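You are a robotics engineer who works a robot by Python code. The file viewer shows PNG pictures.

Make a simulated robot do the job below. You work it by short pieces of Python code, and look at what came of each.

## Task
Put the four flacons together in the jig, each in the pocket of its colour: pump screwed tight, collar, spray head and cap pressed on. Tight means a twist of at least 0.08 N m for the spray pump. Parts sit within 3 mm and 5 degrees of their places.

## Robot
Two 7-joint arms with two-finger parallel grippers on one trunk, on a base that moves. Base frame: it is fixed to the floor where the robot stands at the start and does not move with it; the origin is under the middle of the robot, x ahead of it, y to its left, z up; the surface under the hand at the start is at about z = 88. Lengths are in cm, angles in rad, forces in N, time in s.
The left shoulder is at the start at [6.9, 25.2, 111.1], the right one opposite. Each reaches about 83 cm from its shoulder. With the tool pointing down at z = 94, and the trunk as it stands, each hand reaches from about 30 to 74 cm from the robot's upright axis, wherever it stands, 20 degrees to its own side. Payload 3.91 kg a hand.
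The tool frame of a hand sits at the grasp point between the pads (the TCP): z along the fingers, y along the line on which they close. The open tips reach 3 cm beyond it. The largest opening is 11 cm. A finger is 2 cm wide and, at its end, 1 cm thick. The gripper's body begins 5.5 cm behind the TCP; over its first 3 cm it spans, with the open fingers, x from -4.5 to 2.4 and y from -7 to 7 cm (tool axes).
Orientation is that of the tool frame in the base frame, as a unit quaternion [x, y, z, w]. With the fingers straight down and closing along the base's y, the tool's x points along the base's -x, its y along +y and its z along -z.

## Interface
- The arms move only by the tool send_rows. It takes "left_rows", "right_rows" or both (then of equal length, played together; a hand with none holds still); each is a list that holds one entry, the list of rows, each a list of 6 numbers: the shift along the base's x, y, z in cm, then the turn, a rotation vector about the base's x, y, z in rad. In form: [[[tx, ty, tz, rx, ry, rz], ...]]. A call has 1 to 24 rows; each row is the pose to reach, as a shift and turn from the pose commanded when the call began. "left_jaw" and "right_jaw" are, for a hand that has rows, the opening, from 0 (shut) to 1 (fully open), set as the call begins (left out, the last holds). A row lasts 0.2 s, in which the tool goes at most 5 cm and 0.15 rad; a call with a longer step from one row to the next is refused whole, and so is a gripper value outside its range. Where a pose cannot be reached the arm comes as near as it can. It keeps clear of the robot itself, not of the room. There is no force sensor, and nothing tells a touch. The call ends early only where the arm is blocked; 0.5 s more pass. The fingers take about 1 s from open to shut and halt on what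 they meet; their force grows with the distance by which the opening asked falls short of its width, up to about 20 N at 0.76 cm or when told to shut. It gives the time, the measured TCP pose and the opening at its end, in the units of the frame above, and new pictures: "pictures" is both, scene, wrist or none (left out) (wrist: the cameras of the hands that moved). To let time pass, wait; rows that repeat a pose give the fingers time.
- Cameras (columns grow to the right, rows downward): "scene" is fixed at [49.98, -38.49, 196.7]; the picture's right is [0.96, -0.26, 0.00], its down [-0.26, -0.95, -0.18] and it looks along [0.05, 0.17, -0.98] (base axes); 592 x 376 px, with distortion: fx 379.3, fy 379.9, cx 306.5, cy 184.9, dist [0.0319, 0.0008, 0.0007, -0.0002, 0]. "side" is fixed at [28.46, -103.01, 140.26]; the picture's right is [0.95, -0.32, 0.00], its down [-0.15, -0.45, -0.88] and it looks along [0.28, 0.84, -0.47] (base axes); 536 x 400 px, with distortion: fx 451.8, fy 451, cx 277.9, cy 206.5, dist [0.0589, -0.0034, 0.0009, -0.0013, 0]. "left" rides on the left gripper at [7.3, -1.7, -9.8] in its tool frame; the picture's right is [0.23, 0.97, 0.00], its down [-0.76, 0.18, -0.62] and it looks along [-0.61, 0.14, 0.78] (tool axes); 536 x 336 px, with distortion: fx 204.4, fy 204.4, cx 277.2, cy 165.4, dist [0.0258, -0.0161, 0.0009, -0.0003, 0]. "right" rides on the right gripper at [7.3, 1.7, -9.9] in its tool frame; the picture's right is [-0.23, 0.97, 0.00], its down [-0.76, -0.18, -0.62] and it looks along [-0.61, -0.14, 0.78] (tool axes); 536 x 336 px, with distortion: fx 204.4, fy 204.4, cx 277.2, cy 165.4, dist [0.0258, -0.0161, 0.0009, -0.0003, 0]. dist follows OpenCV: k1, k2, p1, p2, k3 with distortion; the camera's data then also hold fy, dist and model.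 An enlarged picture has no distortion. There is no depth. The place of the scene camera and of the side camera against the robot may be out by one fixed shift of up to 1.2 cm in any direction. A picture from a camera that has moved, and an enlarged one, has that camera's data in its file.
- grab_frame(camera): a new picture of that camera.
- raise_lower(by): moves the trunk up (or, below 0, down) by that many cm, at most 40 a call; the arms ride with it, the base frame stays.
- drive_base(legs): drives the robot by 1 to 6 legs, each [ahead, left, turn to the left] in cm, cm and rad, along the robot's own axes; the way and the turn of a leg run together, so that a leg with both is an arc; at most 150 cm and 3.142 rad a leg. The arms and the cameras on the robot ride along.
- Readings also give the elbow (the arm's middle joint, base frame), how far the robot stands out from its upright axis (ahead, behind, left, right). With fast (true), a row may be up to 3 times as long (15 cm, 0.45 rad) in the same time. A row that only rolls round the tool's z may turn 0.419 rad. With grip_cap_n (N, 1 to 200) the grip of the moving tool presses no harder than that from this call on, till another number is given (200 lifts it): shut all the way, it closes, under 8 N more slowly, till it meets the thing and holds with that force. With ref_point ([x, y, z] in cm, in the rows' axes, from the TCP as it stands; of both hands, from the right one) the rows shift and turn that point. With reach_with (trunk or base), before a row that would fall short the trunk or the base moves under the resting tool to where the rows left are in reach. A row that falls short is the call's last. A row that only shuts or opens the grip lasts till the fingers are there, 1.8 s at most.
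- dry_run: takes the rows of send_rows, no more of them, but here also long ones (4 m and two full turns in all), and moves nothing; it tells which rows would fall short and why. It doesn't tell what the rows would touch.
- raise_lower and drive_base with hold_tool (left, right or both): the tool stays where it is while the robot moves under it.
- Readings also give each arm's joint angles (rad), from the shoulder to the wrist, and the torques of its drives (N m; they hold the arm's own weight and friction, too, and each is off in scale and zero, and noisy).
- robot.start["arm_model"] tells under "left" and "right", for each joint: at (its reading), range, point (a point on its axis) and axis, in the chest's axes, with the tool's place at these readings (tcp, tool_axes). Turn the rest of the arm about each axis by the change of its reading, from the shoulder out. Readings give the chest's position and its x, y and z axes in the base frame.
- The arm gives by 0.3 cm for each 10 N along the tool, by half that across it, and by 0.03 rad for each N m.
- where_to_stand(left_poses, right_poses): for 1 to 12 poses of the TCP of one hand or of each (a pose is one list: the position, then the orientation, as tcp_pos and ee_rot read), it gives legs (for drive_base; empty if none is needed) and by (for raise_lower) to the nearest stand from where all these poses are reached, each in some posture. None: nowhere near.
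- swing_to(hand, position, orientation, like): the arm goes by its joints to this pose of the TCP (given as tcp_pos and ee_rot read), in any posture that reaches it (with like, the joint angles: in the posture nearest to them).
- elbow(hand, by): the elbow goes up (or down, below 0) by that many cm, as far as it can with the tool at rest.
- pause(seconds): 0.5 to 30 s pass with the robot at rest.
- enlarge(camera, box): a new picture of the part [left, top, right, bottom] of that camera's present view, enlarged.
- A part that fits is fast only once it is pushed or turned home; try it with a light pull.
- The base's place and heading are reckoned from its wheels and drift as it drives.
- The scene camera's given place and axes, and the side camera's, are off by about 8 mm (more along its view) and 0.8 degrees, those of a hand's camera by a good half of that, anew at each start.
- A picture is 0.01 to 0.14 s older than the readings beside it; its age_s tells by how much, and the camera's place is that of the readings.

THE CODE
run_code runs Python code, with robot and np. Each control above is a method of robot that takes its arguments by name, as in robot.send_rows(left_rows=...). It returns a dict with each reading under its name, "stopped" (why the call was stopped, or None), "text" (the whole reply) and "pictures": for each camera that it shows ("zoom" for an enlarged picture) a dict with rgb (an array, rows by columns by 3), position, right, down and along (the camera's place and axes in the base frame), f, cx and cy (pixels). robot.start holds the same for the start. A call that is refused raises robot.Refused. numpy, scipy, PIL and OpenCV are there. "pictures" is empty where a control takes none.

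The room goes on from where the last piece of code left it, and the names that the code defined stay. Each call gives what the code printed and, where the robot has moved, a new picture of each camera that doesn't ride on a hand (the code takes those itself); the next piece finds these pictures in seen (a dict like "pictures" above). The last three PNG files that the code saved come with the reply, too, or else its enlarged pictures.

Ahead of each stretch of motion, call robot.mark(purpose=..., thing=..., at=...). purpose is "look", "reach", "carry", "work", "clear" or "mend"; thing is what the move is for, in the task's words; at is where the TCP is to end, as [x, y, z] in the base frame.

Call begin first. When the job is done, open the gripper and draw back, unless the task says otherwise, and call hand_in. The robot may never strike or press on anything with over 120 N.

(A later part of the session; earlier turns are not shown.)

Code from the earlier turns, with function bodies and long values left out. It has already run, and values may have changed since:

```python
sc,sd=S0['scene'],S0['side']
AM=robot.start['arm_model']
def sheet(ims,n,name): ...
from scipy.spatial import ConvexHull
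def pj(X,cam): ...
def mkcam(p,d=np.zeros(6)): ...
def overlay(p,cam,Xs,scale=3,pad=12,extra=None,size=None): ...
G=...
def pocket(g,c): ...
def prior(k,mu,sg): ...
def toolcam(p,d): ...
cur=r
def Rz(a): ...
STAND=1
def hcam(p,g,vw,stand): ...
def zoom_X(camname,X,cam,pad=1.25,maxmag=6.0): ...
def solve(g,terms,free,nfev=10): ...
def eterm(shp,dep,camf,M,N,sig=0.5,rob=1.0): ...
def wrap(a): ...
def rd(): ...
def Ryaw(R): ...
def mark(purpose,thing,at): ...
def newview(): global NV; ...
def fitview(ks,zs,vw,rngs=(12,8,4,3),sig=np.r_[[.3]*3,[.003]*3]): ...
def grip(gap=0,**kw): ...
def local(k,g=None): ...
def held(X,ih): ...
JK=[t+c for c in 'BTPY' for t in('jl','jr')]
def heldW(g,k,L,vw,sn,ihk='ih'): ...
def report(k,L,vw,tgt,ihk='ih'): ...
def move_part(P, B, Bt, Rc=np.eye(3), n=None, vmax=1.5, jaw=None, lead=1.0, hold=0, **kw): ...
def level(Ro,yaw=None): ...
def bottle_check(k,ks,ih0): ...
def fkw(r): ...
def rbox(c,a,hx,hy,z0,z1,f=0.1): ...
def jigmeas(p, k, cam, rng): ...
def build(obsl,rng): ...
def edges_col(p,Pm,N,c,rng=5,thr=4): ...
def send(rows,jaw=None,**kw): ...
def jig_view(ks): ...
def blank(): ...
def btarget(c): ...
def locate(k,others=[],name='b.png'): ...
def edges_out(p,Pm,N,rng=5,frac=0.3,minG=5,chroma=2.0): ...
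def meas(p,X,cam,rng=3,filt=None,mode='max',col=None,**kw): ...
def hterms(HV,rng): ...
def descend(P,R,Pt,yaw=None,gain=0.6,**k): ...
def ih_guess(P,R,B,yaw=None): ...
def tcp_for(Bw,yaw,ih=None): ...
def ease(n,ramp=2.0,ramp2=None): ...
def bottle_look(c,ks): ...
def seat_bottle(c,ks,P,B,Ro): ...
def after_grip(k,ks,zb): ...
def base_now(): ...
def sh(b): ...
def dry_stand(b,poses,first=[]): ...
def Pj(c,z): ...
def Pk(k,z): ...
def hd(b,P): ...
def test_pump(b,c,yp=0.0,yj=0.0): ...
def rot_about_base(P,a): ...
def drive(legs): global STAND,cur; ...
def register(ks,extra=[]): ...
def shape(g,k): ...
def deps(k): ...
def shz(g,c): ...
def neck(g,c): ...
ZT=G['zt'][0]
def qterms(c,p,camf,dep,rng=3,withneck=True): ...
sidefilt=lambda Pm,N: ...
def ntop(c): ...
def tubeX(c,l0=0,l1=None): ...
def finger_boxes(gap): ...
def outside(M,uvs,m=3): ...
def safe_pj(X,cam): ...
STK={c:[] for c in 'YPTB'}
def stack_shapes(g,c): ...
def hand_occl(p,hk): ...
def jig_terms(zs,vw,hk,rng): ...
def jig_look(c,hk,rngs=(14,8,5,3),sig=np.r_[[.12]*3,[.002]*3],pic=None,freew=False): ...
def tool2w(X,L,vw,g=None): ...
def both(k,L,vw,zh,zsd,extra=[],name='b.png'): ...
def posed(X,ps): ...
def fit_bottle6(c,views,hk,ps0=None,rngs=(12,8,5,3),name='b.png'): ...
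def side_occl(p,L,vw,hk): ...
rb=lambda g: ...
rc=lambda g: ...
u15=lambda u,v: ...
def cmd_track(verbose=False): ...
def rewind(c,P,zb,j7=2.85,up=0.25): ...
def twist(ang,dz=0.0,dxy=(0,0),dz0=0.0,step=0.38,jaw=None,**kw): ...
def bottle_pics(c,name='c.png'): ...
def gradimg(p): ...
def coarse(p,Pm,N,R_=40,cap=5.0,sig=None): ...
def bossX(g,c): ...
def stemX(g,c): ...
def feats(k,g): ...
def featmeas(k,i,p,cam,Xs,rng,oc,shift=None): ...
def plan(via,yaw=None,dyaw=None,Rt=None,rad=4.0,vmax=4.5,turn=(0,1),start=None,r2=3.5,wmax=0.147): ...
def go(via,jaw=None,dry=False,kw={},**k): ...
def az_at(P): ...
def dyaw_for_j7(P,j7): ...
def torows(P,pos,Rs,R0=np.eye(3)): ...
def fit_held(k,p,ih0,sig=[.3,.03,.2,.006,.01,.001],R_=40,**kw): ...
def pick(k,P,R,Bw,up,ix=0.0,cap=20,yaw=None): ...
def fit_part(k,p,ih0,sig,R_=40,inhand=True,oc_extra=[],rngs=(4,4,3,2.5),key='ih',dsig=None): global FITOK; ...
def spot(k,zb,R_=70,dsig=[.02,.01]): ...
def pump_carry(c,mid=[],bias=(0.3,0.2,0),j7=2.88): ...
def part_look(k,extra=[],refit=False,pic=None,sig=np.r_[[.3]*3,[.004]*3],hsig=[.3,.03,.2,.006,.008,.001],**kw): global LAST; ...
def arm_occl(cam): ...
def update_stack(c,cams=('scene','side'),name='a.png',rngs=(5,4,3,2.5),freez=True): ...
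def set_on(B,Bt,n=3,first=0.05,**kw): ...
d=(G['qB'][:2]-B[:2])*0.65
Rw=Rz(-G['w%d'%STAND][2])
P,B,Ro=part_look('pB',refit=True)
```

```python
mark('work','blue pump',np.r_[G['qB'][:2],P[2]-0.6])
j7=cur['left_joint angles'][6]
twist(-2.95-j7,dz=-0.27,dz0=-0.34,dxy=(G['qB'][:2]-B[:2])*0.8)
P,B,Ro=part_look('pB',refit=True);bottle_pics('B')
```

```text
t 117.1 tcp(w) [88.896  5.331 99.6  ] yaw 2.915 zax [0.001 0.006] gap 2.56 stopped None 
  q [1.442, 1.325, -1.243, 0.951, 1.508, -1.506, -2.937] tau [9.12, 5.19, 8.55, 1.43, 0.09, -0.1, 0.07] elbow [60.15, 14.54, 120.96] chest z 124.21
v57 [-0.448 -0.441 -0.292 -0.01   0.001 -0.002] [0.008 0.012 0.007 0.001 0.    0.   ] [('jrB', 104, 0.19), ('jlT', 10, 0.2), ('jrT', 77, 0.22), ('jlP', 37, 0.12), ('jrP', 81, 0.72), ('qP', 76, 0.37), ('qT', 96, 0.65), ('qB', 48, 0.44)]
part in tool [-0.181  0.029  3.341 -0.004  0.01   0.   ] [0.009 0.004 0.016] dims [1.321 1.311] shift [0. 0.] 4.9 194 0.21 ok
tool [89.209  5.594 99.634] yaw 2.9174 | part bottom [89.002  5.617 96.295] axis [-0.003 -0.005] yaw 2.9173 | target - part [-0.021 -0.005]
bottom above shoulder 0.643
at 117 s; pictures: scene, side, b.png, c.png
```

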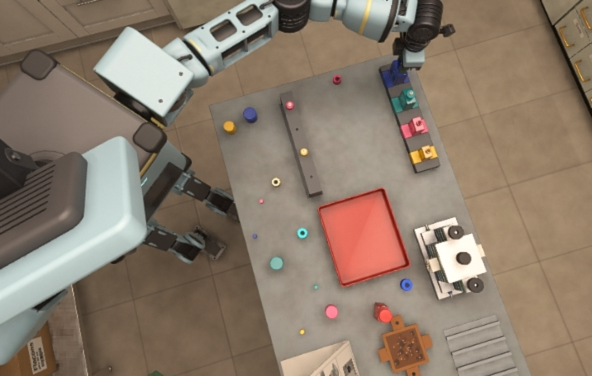

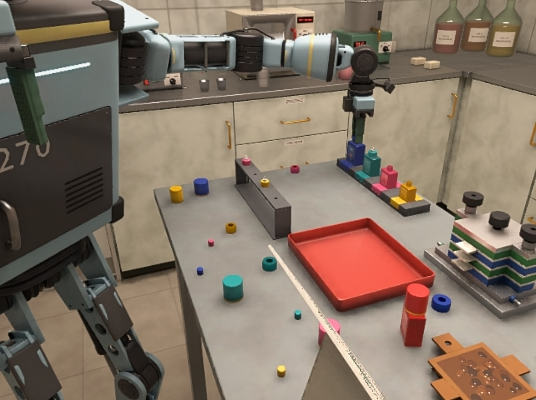

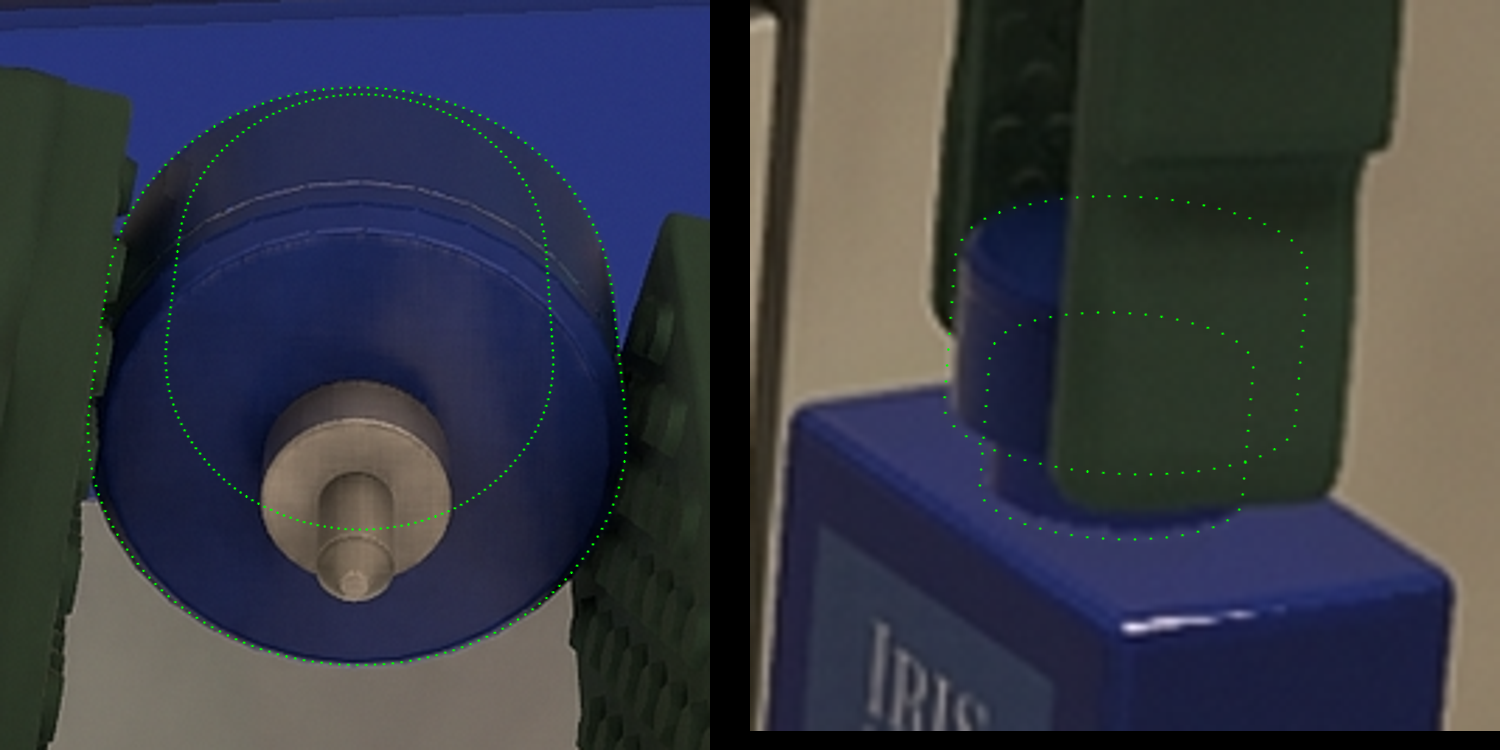

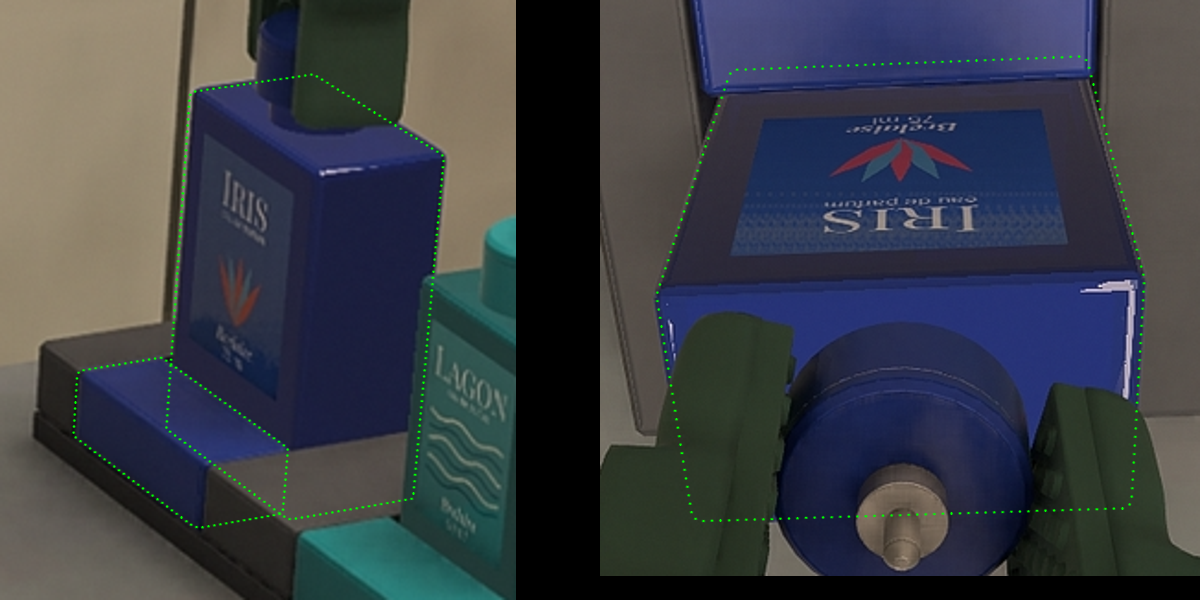

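```python
def stroke(c,P,B,cap=14,j7=2.95,zb=None,dz=None):
    zb=B[2] if zb is None else zb
    rewind(c,P,zb,j7=j7,up=0.25);grip(0,grip_cap_n=cap)
    P,B,Ro=part_look('p'+c,refit=True);d=G['q'+c][:2]-B[:2];assert FITOK and np.linalg.norm(d)<0.3
    ang=-2.95-cur['left_joint angles'][6];left=max(zb-shz(G,c)-0.13,0)
    twist(ang,dz=-min(abs(ang)*0.0477,left) if dz is None else dz,dxy=d*0.7)
    out=part_look('p'+c,refit=True);bottle_pics(c);return out
P,B,Ro=stroke('B',P,B,zb=B[2]-0.03)
```

```text
t 117.9 tcp(w) [88.828  5.15  99.74 ] yaw 2.911 zax [-0.002  0.002] gap 3.97 stopped None 
  q [1.445, 1.325, -1.241, 0.949, 1.508, -1.51, -2.943] tau [7.59, 5.6, 8.45, 0.95, -0.02, -0.03, 0.05] elbow [60.04, 14.69, 121.24] chest z 124.22
t 121.5 tcp(w) [88.795  5.34  99.79 ] yaw 2.518 zax [-0.001 -0.002] gap 3.97 stopped None 
  q [1.491, 1.344, -1.293, 0.972, 1.534, -1.501, 2.955] tau [7.96, 4.62, 8.5, 1.19, -0.07, -0.16, 0.11] elbow [60.11, 15.12, 121.04] chest z 123.78
t 122.4 tcp(w) [88.805  5.35  99.8  ] yaw 2.514 zax [ 0.001 -0.003] gap 2.51 stopped None 
  q [1.491, 1.344, -1.293, 0.972, 1.532, -1.501, 2.948] tau [7.37, 5.37, 8.71, 1.32, -0.02, 0.03, -0.01] elbow [60.11, 15.12, 121.04] chest z 123.78
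v58 [-0.32   0.004 -0.026 -0.004  0.007 -0.003] [0.026 0.023 0.012 0.001 0.001 0.001] [('jrB', 22, 0.12), ('jrT', 26, 0.18), ('jlP', 3, 0.03), ('qT', 47, 0.15), ('qB', 17, 0.94)]
part in tool [-0.119  0.026  3.48  -0.008  0.01  -0.   ] [0.01  0.005 0.018] dims [1.321 1.311] shift [ 0. -6.] 4.7 173 0.15 ok
tool [88.611  5.578 99.721] yaw 2.5202 | part bottom [88.483  5.609 96.241] axis [-0.008  0.005] yaw 2.5202 | target - part [0.498 0.002]
bottom above shoulder 0.589
Traceback (most recent call last):
  File "code83", line 9, in <module>
    P,B,Ro=stroke('B',P,B,zb=B[2]-0.03)
           ~~~~~~^^^^^^^^^^^^^^^^^^^^^^
  File "code83", line 5, in stroke
    P,B,Ro=part_look('p'+c,refit=True);d=G['q'+c][:2]-B[:2];assert FITOK and np.linalg.norm(d)<0.3
                                                                   ^^^^^^^^^^^^^^^^^^^^^^^^^^^^^^^
AssertionError
at 122 s; pictures: scene, side, b.png
```

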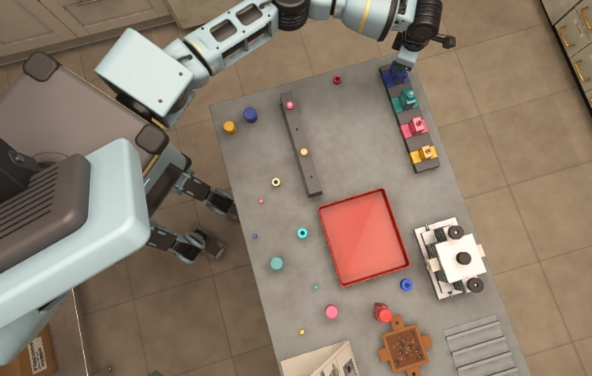

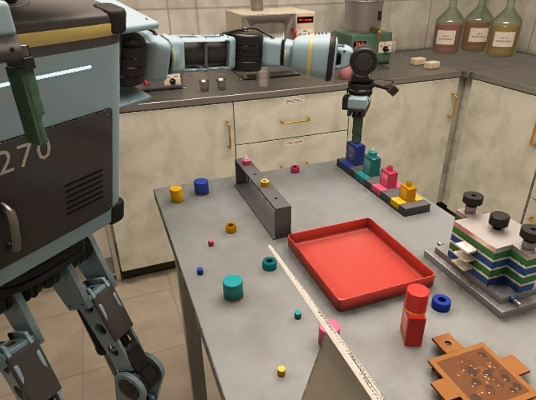

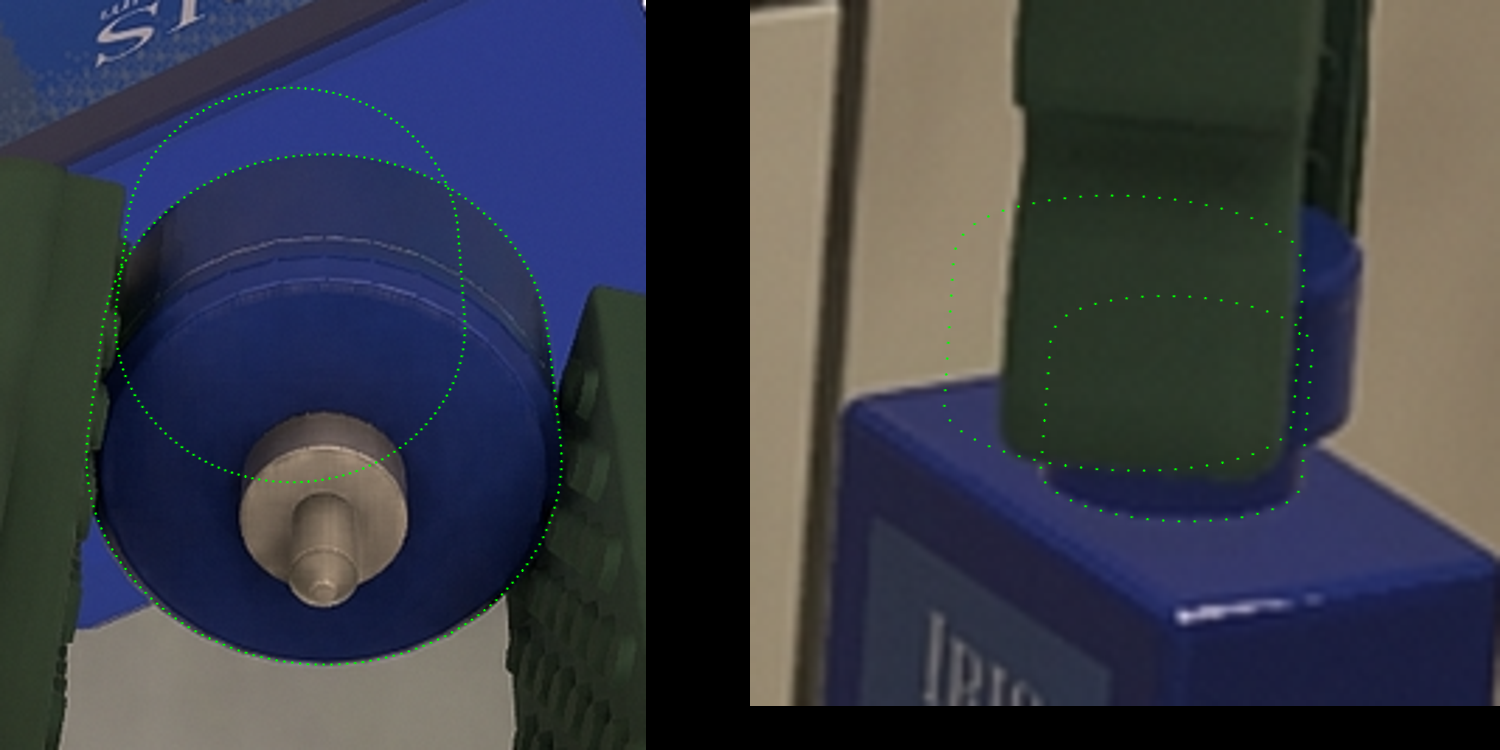

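```python
SEED=[(2,2.26,G['v41'].copy()),(2,2.26,G['v37'].copy()),(2,2.43,G['v54'].copy()),(2,2.92,G['v46'].copy()),(2,2.92,G['v57'].copy()),(2,-0.54,G['v39'].copy()),(2,-1.04,G['v45'].copy())]
def seed(yaw):
    S=[s for s in SEED if s[0]==STAND]
    if not S: return np.zeros(6)
    A=np.array([[1,np.cos(y),np.sin(y)] for _,y,_ in S]);Y=np.array([v for _,_,v in S]);w=np.array([0.25+np.exp(-wrap(y-yaw)**2) for _,y,_ in S])
    Cf=np.linalg.solve(A.T@(A*w[:,None])+np.diag([.15,.05,.05]),A.T@(Y*w[:,None]));return np.array([1,np.cos(yaw),np.sin(yaw)])@Cf
def jig_look(c,hk,rngs=(16,12,8,5,3),sig=np.r_[[.2]*3,[.003]*3],pic=None,freew=False):
    global VIEWOK
    vw,L=newview();yaw=Ryaw(rd()[1]);mu=seed(yaw);G[vw]=mu.copy();cam=hcam(L,G,vw,STAND);zs={};oc=hand_occl(L,hk)
    for k in JK+['q'+cc for cc in 'YPTB']:
        uv=safe_pj(shape(G,k),cam)
        if uv is None: continue
        m=uv.mean(0)
        if 15<m[0]<521 and 10<m[1]<326 and outside(m[None],oc[4:5],3)[0] and abs('YPTB'.index(k[-1])-'YPTB'.index(c))<=2: zs[k]=zoom_X('left',shape(G,k),cam,pad=1.2)
    best=None
    for off in ([0,0,0],[.2,0,0],[-.2,0,0],[0,.2,0],[0,-.2,0]):
        G[vw]=mu+np.r_[off,0,0,0]
        for rng in rngs:
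            T=jig_terms(zs,vw,hk,rng);s,sv=solve(G,T+[prior(vw,mu,sig)],[vw],5)
        inl=sum((abs(t(G)/t.rob)<0.8).sum() for t,_ in T if t.k[0]=='j');exp=sum(len(t.M) for t,_ in jig_terms(zs,vw,hk,12) if t.k[0]=='j')
        if best is None or inl>best[0]: best=(inl,exp,G[vw].copy(),T,sv)
        if inl>0.75*exp: break
    inl,exp,G[vw],T,sv=best;VIEWOK=inl>0.6*exp
    print(vw,G[vw],'seed',mu[:3],'inliers',inl,exp,'ok' if VIEWOK else 'BAD',[(t.k,len(t.M),round(float(np.median(abs(t(G)/t.rob))),2)) for t,_ in T if len(t.M)>5])
    if VIEWOK: SEED.append((STAND,yaw,G[vw].copy()))
    if pic: sheet([overlay(zs[t.k],hcam(zs[t.k],G,vw,STAND),[shape(G,t.k)],size=300,pad=15,extra=t.M) for t,_ in T],5,pic)
    return vw,L,zs,T
def finish_stroke(c,zb,dz=None):
    P,B,Ro=part_look('p'+c,refit=True);d=G['q'+c][:2]-B[:2];assert FITOK and VIEWOK and np.linalg.norm(d)<0.3
    ang=-2.95-cur['left_joint angles'][6];left=max(zb-shz(G,c)-0.13,0)
    twist(ang,dz=-min(abs(ang)*0.0477,left) if dz is None else dz,dxy=d*0.7)
    out=part_look('p'+c,refit=True);bottle_pics(c);return out
def stroke(c,P,B,cap=14,j7=2.95,zb=None,dz=None):
    zb=B[2] if zb is None else zb
    rewind(c,P,zb,j7=j7,up=0.2);grip(0,grip_cap_n=cap);return finish_stroke(c,zb,dz)
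P,B,Ro=finish_stroke('B',shz(G,'B')+0.6)
```

```text
v59 [-0.424 -0.44  -0.342 -0.011  0.002  0.001] seed [-0.406 -0.286 -0.165] inliers 176 161 ok [('jrB', 65, 0.09), ('jrT', 68, 0.22), ('jlP', 40, 0.1), ('qT', 94, 0.24), ('qB', 46, 0.47)]
part in tool [-0.12   0.025  3.483 -0.009  0.011 -0.   ] [0.009 0.004 0.016] dims [1.321 1.311] shift [1. 0.] 4.9 194 0.2 ok
tool [89.11   5.561 99.749] yaw 2.5135 | part bottom [88.962  5.61  96.268] axis [-0.003 -0.   ] yaw 2.5135 | target - part [0.018 0.002]
bottom above shoulder 0.615
t 126.2 tcp(w) [88.745  5.359 99.56 ] yaw 2.903 zax [0.007 0.005] gap 2.51 stopped None 
  q [1.454, 1.339, -1.265, 0.972, 1.52, -1.494, -2.941] tau [7.38, 4.47, 8.65, 1.4, 0.31, -0.02, 0.01] elbow [60.08, 15.12, 120.9] chest z 124.13
v60 [-0.266 -0.507 -0.316 -0.013  0.001 -0.001] seed [-0.35  -0.427 -0.283] inliers 264 293 ok [('jrB', 106, 0.36), ('jlT', 10, 0.49), ('jrT', 78, 0.31), ('jlP', 37, 0.14), ('jrP', 81, 0.76), ('qP', 74, 0.38), ('qT', 95, 0.41), ('qB', 61, 0.8)]
part in tool [-0.126  0.03   3.493 -0.002  0.014 -0.   ] [0.009 0.004 0.017] dims [1.321 1.311] shift [0. 0.] 4.9 192 0.23 ok
tool [89.097  5.616 99.45 ] yaw 2.9034 | part bottom [88.95   5.627 95.958] axis [-0.009 -0.002] yaw 2.9033 | target - part [ 0.03  -0.016]
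bottom above shoulder 0.306
at 126 s; pictures: scene, side, b.png, c.png
```

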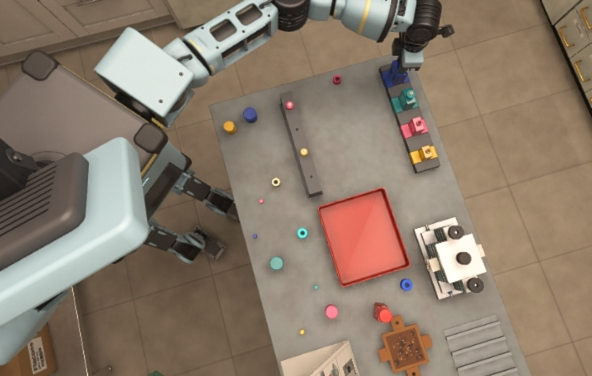

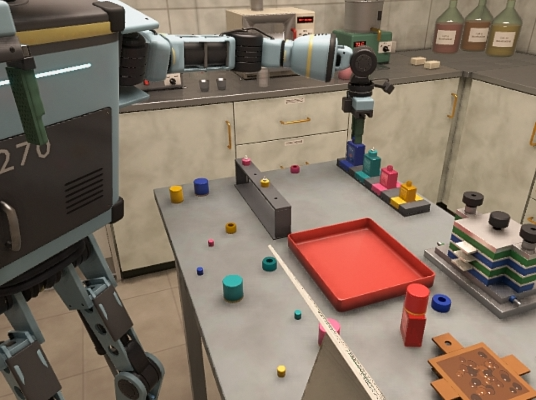

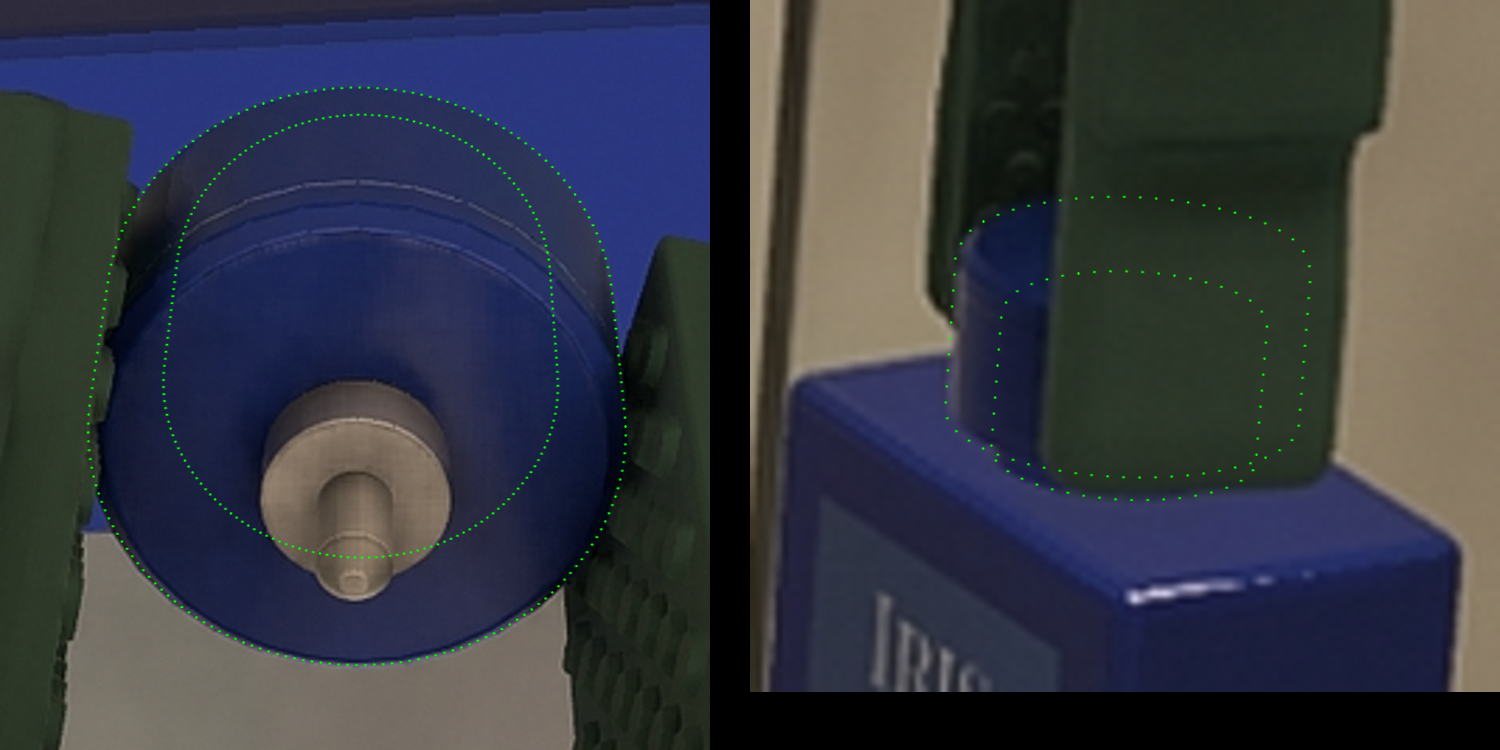

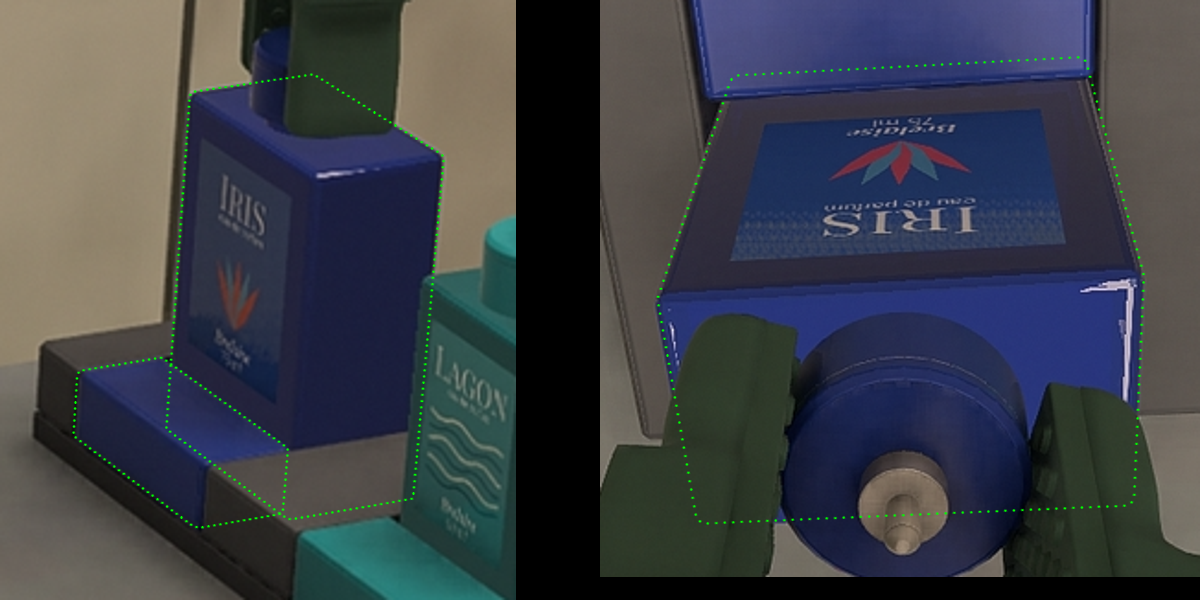

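```python
import inspect
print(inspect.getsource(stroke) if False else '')
P,B,Ro=stroke('B',P,B)
print(P,B)
```

```text
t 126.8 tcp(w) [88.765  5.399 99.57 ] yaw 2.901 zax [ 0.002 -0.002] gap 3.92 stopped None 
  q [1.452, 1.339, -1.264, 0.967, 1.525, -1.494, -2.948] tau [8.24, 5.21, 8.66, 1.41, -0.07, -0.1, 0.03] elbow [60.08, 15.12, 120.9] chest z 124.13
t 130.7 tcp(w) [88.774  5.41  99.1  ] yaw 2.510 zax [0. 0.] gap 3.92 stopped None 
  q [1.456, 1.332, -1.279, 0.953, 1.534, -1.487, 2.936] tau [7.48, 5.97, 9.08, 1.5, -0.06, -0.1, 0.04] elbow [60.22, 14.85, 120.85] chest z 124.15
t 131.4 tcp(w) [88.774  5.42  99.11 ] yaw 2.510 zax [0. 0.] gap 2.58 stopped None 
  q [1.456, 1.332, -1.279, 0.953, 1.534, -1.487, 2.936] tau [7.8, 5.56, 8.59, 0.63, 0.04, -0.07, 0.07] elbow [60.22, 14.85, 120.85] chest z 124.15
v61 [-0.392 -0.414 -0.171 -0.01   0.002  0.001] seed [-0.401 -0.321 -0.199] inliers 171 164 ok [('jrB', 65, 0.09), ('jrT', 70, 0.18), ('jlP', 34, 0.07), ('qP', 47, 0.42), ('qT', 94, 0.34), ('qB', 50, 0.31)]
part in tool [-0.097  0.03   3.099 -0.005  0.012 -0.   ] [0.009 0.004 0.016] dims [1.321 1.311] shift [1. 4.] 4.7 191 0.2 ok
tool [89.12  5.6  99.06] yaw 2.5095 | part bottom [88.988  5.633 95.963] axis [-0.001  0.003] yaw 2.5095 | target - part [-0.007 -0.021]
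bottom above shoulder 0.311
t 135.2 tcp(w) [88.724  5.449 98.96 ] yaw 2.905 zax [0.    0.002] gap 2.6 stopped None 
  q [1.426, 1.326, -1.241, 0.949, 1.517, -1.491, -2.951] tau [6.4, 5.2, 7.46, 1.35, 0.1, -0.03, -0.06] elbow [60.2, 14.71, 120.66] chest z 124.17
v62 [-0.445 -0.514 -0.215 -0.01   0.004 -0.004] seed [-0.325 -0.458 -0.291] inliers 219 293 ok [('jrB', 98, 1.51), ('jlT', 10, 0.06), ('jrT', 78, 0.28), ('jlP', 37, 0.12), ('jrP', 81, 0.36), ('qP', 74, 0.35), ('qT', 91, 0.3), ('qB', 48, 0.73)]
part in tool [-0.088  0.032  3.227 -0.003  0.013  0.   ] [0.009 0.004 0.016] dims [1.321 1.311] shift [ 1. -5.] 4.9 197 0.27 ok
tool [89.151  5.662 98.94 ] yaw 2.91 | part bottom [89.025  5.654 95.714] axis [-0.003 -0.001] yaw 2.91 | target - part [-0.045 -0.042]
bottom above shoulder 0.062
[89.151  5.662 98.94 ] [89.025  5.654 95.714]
at 135 s; pictures: scene, side, b.png, c.png
```

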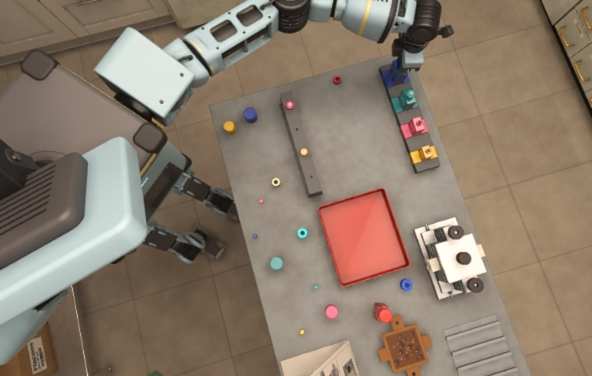

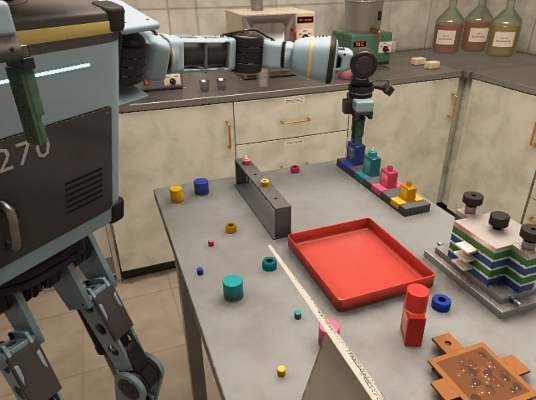

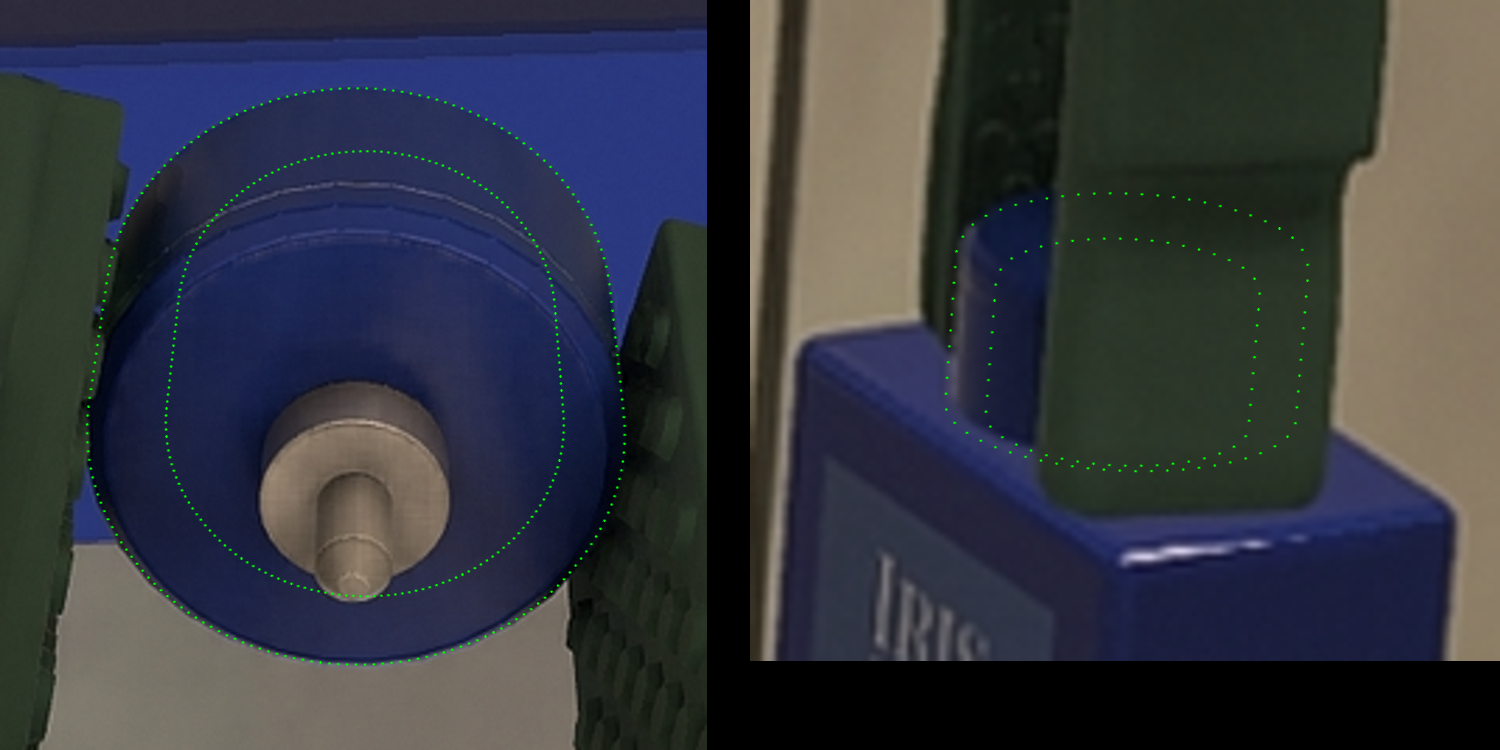

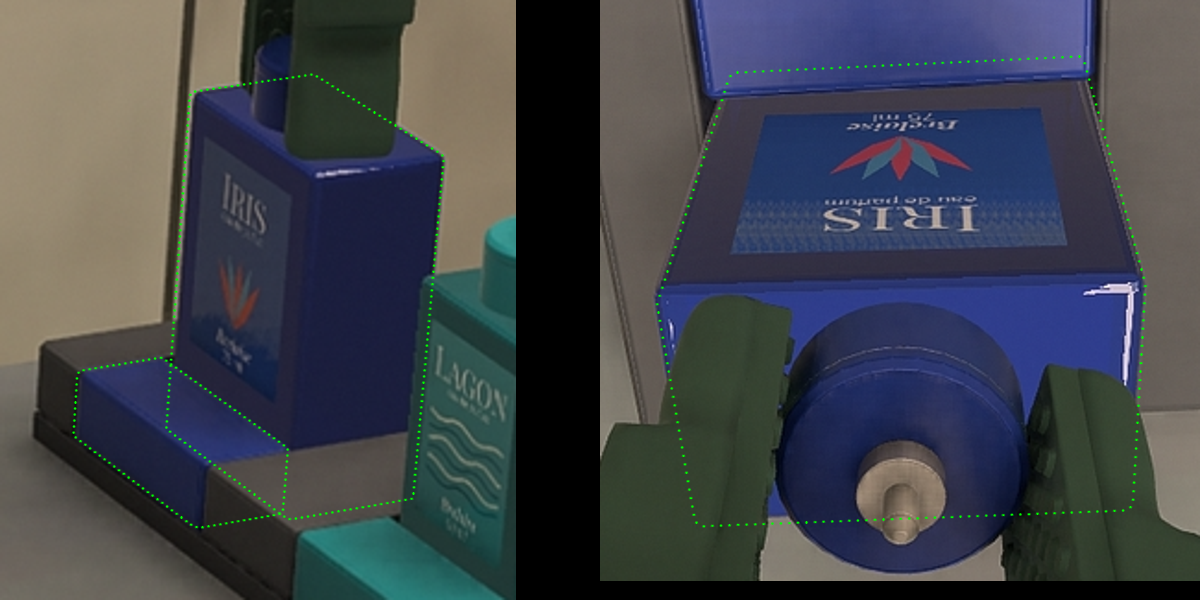

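```python
print([j['range'] for j in AM['left']['joints']] if 'joints' in AM['left'] else AM['left'].keys())
print(type(LAST),[type(x) for x in LAST] if isinstance(LAST,(tuple,list)) else LAST.keys())
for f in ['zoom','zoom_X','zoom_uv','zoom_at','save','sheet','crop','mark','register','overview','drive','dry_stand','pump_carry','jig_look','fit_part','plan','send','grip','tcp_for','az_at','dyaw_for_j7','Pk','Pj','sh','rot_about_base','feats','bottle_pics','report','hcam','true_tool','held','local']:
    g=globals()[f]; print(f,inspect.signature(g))
d=robot.dry_run(left_rows=[[[0,0,0,0,0,-0.08],[0,0,0,0,0,-0.16],[0,0,0,0,0,-0.24]]]); print(d['text'])
```

```text
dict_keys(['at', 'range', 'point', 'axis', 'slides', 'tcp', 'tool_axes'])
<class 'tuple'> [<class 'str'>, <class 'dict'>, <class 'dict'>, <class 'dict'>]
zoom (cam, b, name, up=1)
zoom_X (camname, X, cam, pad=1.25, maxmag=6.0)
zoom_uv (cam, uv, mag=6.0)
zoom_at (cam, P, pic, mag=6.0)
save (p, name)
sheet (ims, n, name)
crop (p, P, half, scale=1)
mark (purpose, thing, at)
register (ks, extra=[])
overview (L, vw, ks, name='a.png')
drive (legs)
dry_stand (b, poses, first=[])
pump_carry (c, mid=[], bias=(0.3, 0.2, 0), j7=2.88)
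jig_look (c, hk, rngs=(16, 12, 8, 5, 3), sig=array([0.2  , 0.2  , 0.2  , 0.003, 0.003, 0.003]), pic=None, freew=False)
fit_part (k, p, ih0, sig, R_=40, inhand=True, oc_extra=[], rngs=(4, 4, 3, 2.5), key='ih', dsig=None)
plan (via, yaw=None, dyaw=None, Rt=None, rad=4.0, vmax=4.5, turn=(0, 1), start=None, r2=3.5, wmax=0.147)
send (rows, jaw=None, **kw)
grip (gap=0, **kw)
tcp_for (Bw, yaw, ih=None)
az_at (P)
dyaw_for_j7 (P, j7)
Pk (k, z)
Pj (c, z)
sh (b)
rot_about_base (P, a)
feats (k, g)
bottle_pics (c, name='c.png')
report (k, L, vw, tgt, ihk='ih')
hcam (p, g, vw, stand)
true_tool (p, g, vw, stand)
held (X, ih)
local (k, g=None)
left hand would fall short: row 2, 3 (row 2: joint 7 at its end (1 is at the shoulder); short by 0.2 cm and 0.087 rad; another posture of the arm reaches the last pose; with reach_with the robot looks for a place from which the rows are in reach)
at 135 s; pictures: scene, side
```

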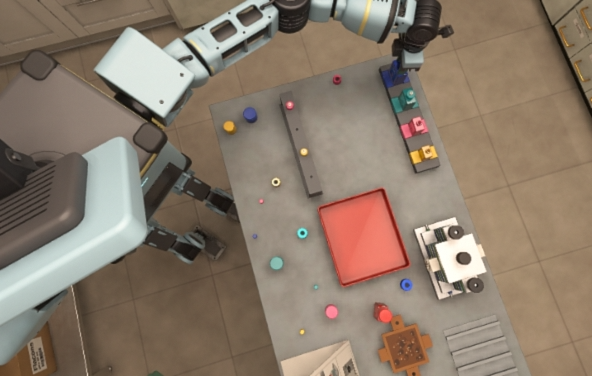

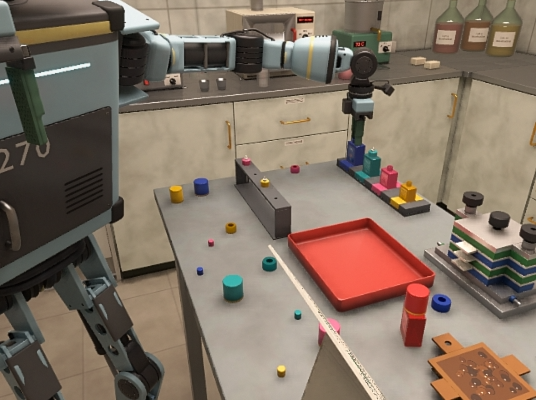

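```python
print(AM['left']['range'][6])
print([ (k if isinstance(k,str) else list(k.keys())) for k in LAST])
from PIL import Image
def handzoom(k):
    X=held(local(k),G['ih'])
    return zoom_X('left',X,toolcam(G) if toolcam.__code__.co_argcount==1 else toolcam())
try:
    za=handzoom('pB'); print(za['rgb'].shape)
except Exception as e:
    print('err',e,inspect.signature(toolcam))
```

```text
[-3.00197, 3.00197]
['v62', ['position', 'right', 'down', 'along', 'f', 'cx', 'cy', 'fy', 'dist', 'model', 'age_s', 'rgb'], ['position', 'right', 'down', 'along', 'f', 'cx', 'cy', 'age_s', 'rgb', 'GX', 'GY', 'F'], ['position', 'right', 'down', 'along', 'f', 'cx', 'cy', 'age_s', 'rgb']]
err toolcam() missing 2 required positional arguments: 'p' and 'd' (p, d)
at 135 s; pictures: none, as the robot has not moved
```

```python
za=LAST[2]
mark('work','blue spray pump',list(P))
twist(-0.05)
P,B,Ro=part_look('pB')
zb_=LAST[2]
def enh(z):
    a=z['rgb'].astype(float); a=np.clip((a-10)*3.0,0,255).astype(np.uint8); return a
A=enh(za);Bq=enh(zb_)
print(A.shape,Bq.shape,za['cx'],za['cy'],zb_['cx'],zb_['cy'],za['f'],zb_['f'])
Image.fromarray(np.vstack([A[:A.shape[0]//2],Bq[:Bq.shape[0]//2]])).resize((A.shape[1]*2,A.shape[0]*2),Image.LANCZOS).save('a.png')
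```

```text
t 135.8 tcp(w) [88.855  5.391 98.97 ] yaw 2.864 zax [0.006 0.003] gap 2.6 stopped None 
  q [1.421, 1.333, -1.239, 0.963, 1.517, -1.484, -2.986] tau [5.82, 4.05, 6.38, 2.35, 0.44, -0.42, -0.18] elbow [60.21, 15.01, 120.63] chest z 124.18
v63 [-0.356 -0.545 -0.294 -0.01   0.002  0.001] seed [-0.359 -0.458 -0.267] inliers 211 304 ok [('jrB', 103, 1.0), ('jlT', 10, 0.1), ('jrT', 79, 0.33), ('jlP', 37, 0.24), ('jrP', 81, 0.58), ('qP', 75, 0.36), ('qT', 95, 0.34), ('qB', 57, 0.87)]
tool [89.074  5.653 98.961] yaw 2.864 | part bottom [88.971  5.65  95.735] axis [-0.01 -0.  ] yaw 2.864 | target - part [ 0.009 -0.038]
bottom above shoulder 0.082
(332, 536, 3) (332, 536, 3) 281.1 309.1 280.4 314.6 1082.8 1085.8
at 136 s; pictures: scene, side, b.png, a.png
```

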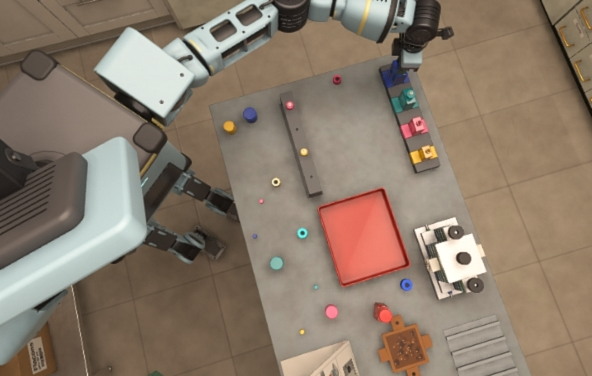

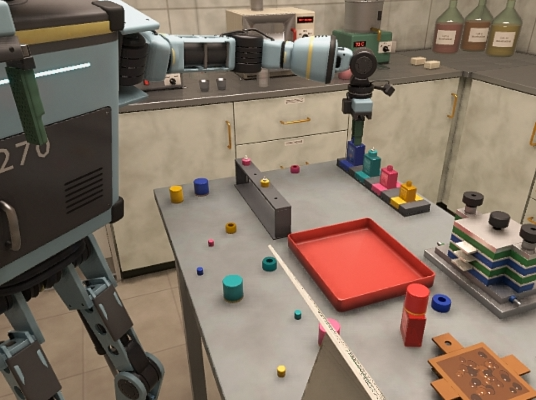

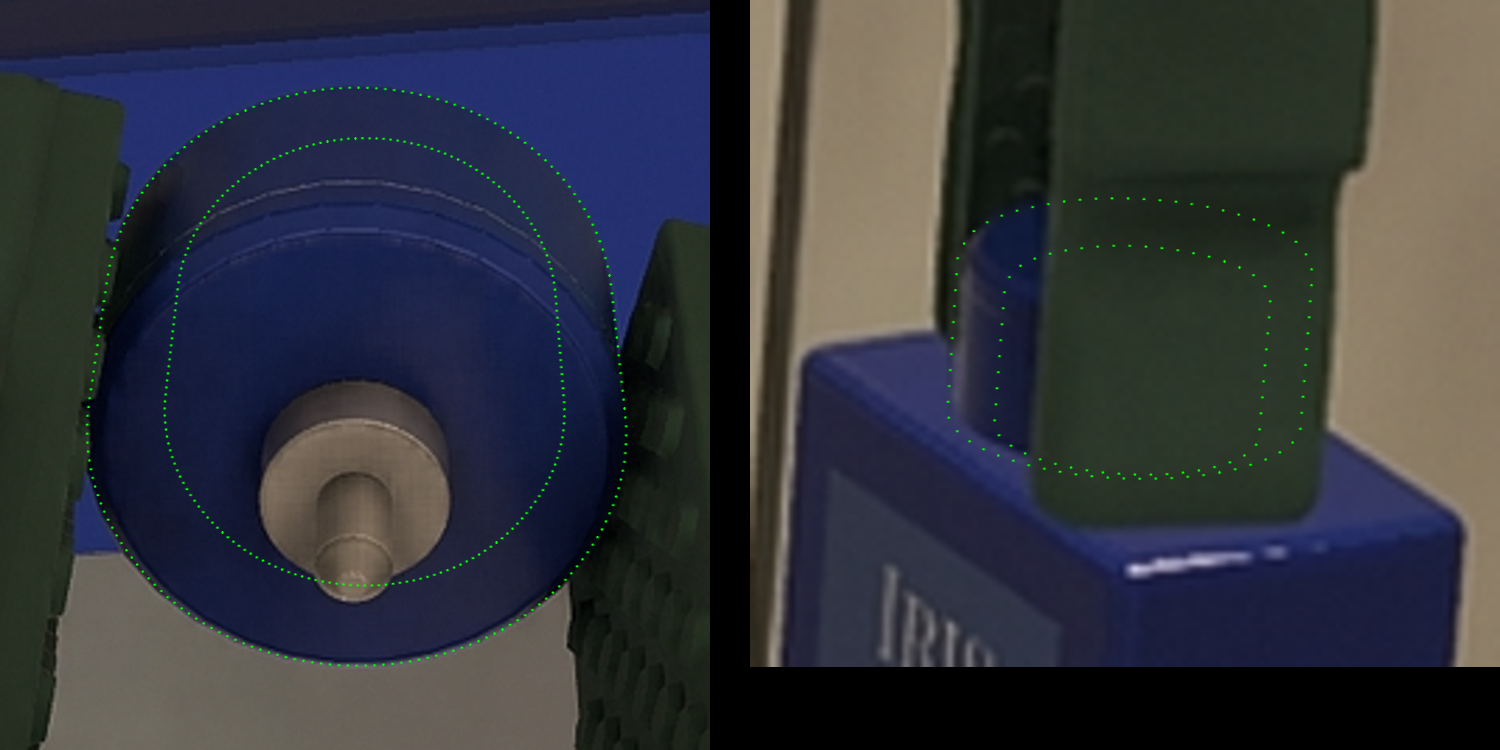

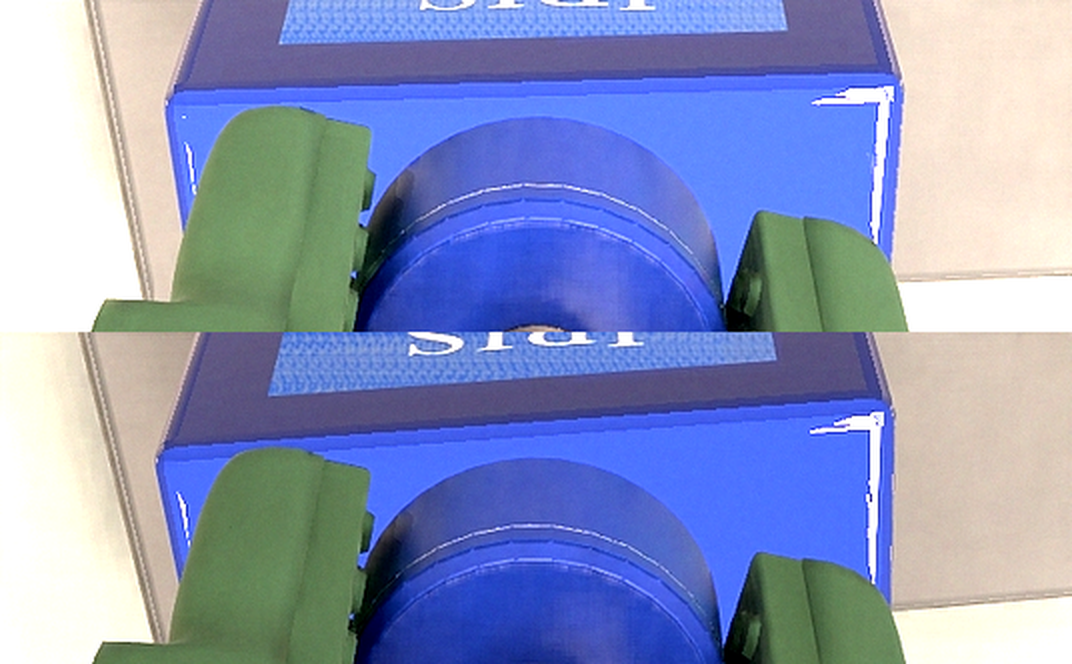

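```python
from scipy.ndimage import gaussian_filter1d
def unwrap(z,k,rr,hh,an):
    # sample picture on cone line(s) of the held part
    X=np.stack([rr*np.cos(an),rr*np.sin(an),np.full_like(an,hh)],1)
    return X
def strip(z):
    a=z['rgb'].astype(float).sum(2)
    return a
A=strip(za);Bq=strip(zb_)
# ellipse-like arcs in picture: fit from in-hand model
print(G['ih'],G['dpB'])
cam_a=toolcam(za,G['hc'] if 'hc' in G else np.zeros(6)) if False else None
Image.fromarray(np.vstack([np.clip((z['rgb'][80:135,195:345].astype(float)-10)*3,0,255).astype(np.uint8) for z in (za,zb_)])).resize((150*8,110*8),Image.BICUBIC).save('a.png')
print([k for k in G.keys() if not k.startswith('v')])
```

```text
[-0.088  0.032  3.227 -0.003  0.013  0.   ] [1.321 1.311]
['c_scene', 'c_side', 'c_right', 'c_left', 'zt', 'zr', 'capY', 'dcapY', 'capB', 'dcapB', 'capT', 'dcapT', 'capP', 'dcapP', 'colY', 'dcolY', 'colT', 'dcolT', 'colP', 'dcolP', 'colB', 'dcolB', 'hP', 'dhP', 'hB', 'dhB', 'hT', 'dhT', 'hY', 'dhY', 'pP', 'dpP', 'pB', 'dpB', 'pY', 'dpY', 'pT', 'dpT', 'bY', 'dbY', 'dnY', 'bP', 'dbP', 'dnP', 'bT', 'dbT', 'dnT', 'bB', 'dbB', 'dnB', 'jig', 'jz', 'jB', 'jT', 'jP', 'jY', 'w0', 'w1', 'pad', 'ih', 'ihB', 'jf', 'w2', 'zf', 'qY', 'qP', 'qT', 'qB', 'ps', 'red', 'boss', 'stem', 'hole', 'sp', 'top']
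at 136 s; pictures: a.png
```

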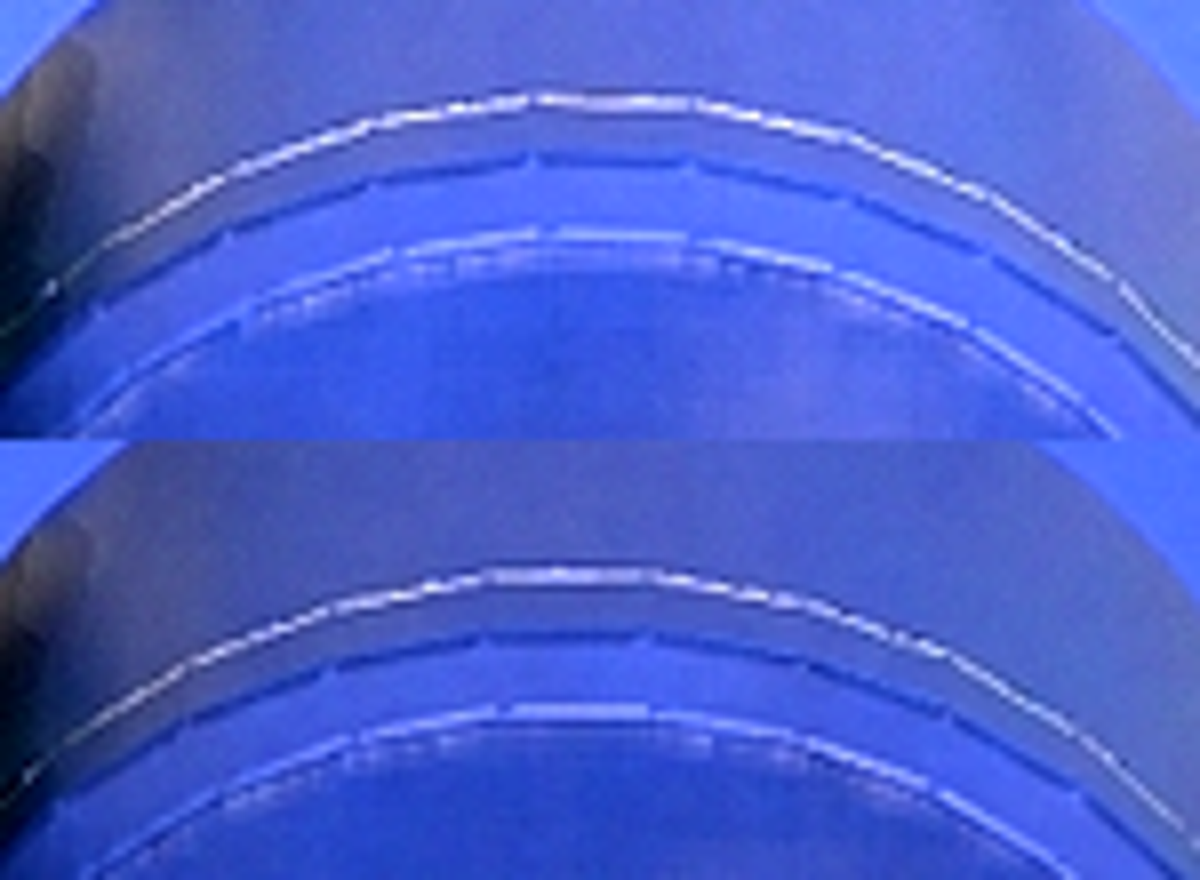

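```python
STK['B']=[('pB',0.12)]
mark('clear','blue spray pump',[P[0],P[1],104.5])
grip(4.6)
k='colT'
H=Pk(k,94.8)
mark('reach','teal collar',list(Pk(k,G['zt'][0]+3.4)) if hasattr(G['zt'],'__len__') else list(Pk(k,G['zt']+3.4)))
via=[[P[0],P[1],104.5],[56.5,-27.5,103.0],[H[0],H[1],99.0],list(H)]
go(via,yaw=2.5,dry=True)
r=go(via,yaw=2.5)
P,R,Bw=spot(k,ZT)
update_stack('B')
```

```text
t 136.4 tcp(w) [88.855  5.351 98.96 ] yaw 2.854 zax [0. 0.] gap 4.58 stopped None 
  q [1.422, 1.328, -1.239, 0.951, 1.518, -1.491, -3.002] tau [5.93, 5.05, 6.68, 1.31, 0.15, -0.07, 0.07] elbow [60.29, 14.75, 120.64] chest z 124.17
17 rows: every row is in reach
t 140.1 tcp(w) [ 50.382 -33.057  94.69 ] yaw 2.500 zax [ 0.003 -0.003] gap 4.64 stopped None 
  q [1.449, 0.712, -1.435, 1.939, 1.283, -1.573, -1.756] tau [11.55, 1.19, 10.56, 2.64, -0.14, 0.04, 0.0] elbow [61.42, -4.38, 114.27] chest z 124.2
part in tool [ 0.005  0.086  6.951 -0.001 -0.004 -0.   ] [0.021 0.006 0.046] dims [1.453 1.605] shift [8. 5.] 4.4 345 0.2 ok
seen at [ 50.339 -33.121  87.722] expected [ 50.497 -33.005  87.684] tool [ 50.361 -33.029  94.673]
B flacon - pocket [ 0.01  -0.088 -0.01 ] top part pB [0.019 0.026 0.115] [0.011 0.013 0.008]
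at 140 s; pictures: scene, side, b.png, a.png
```

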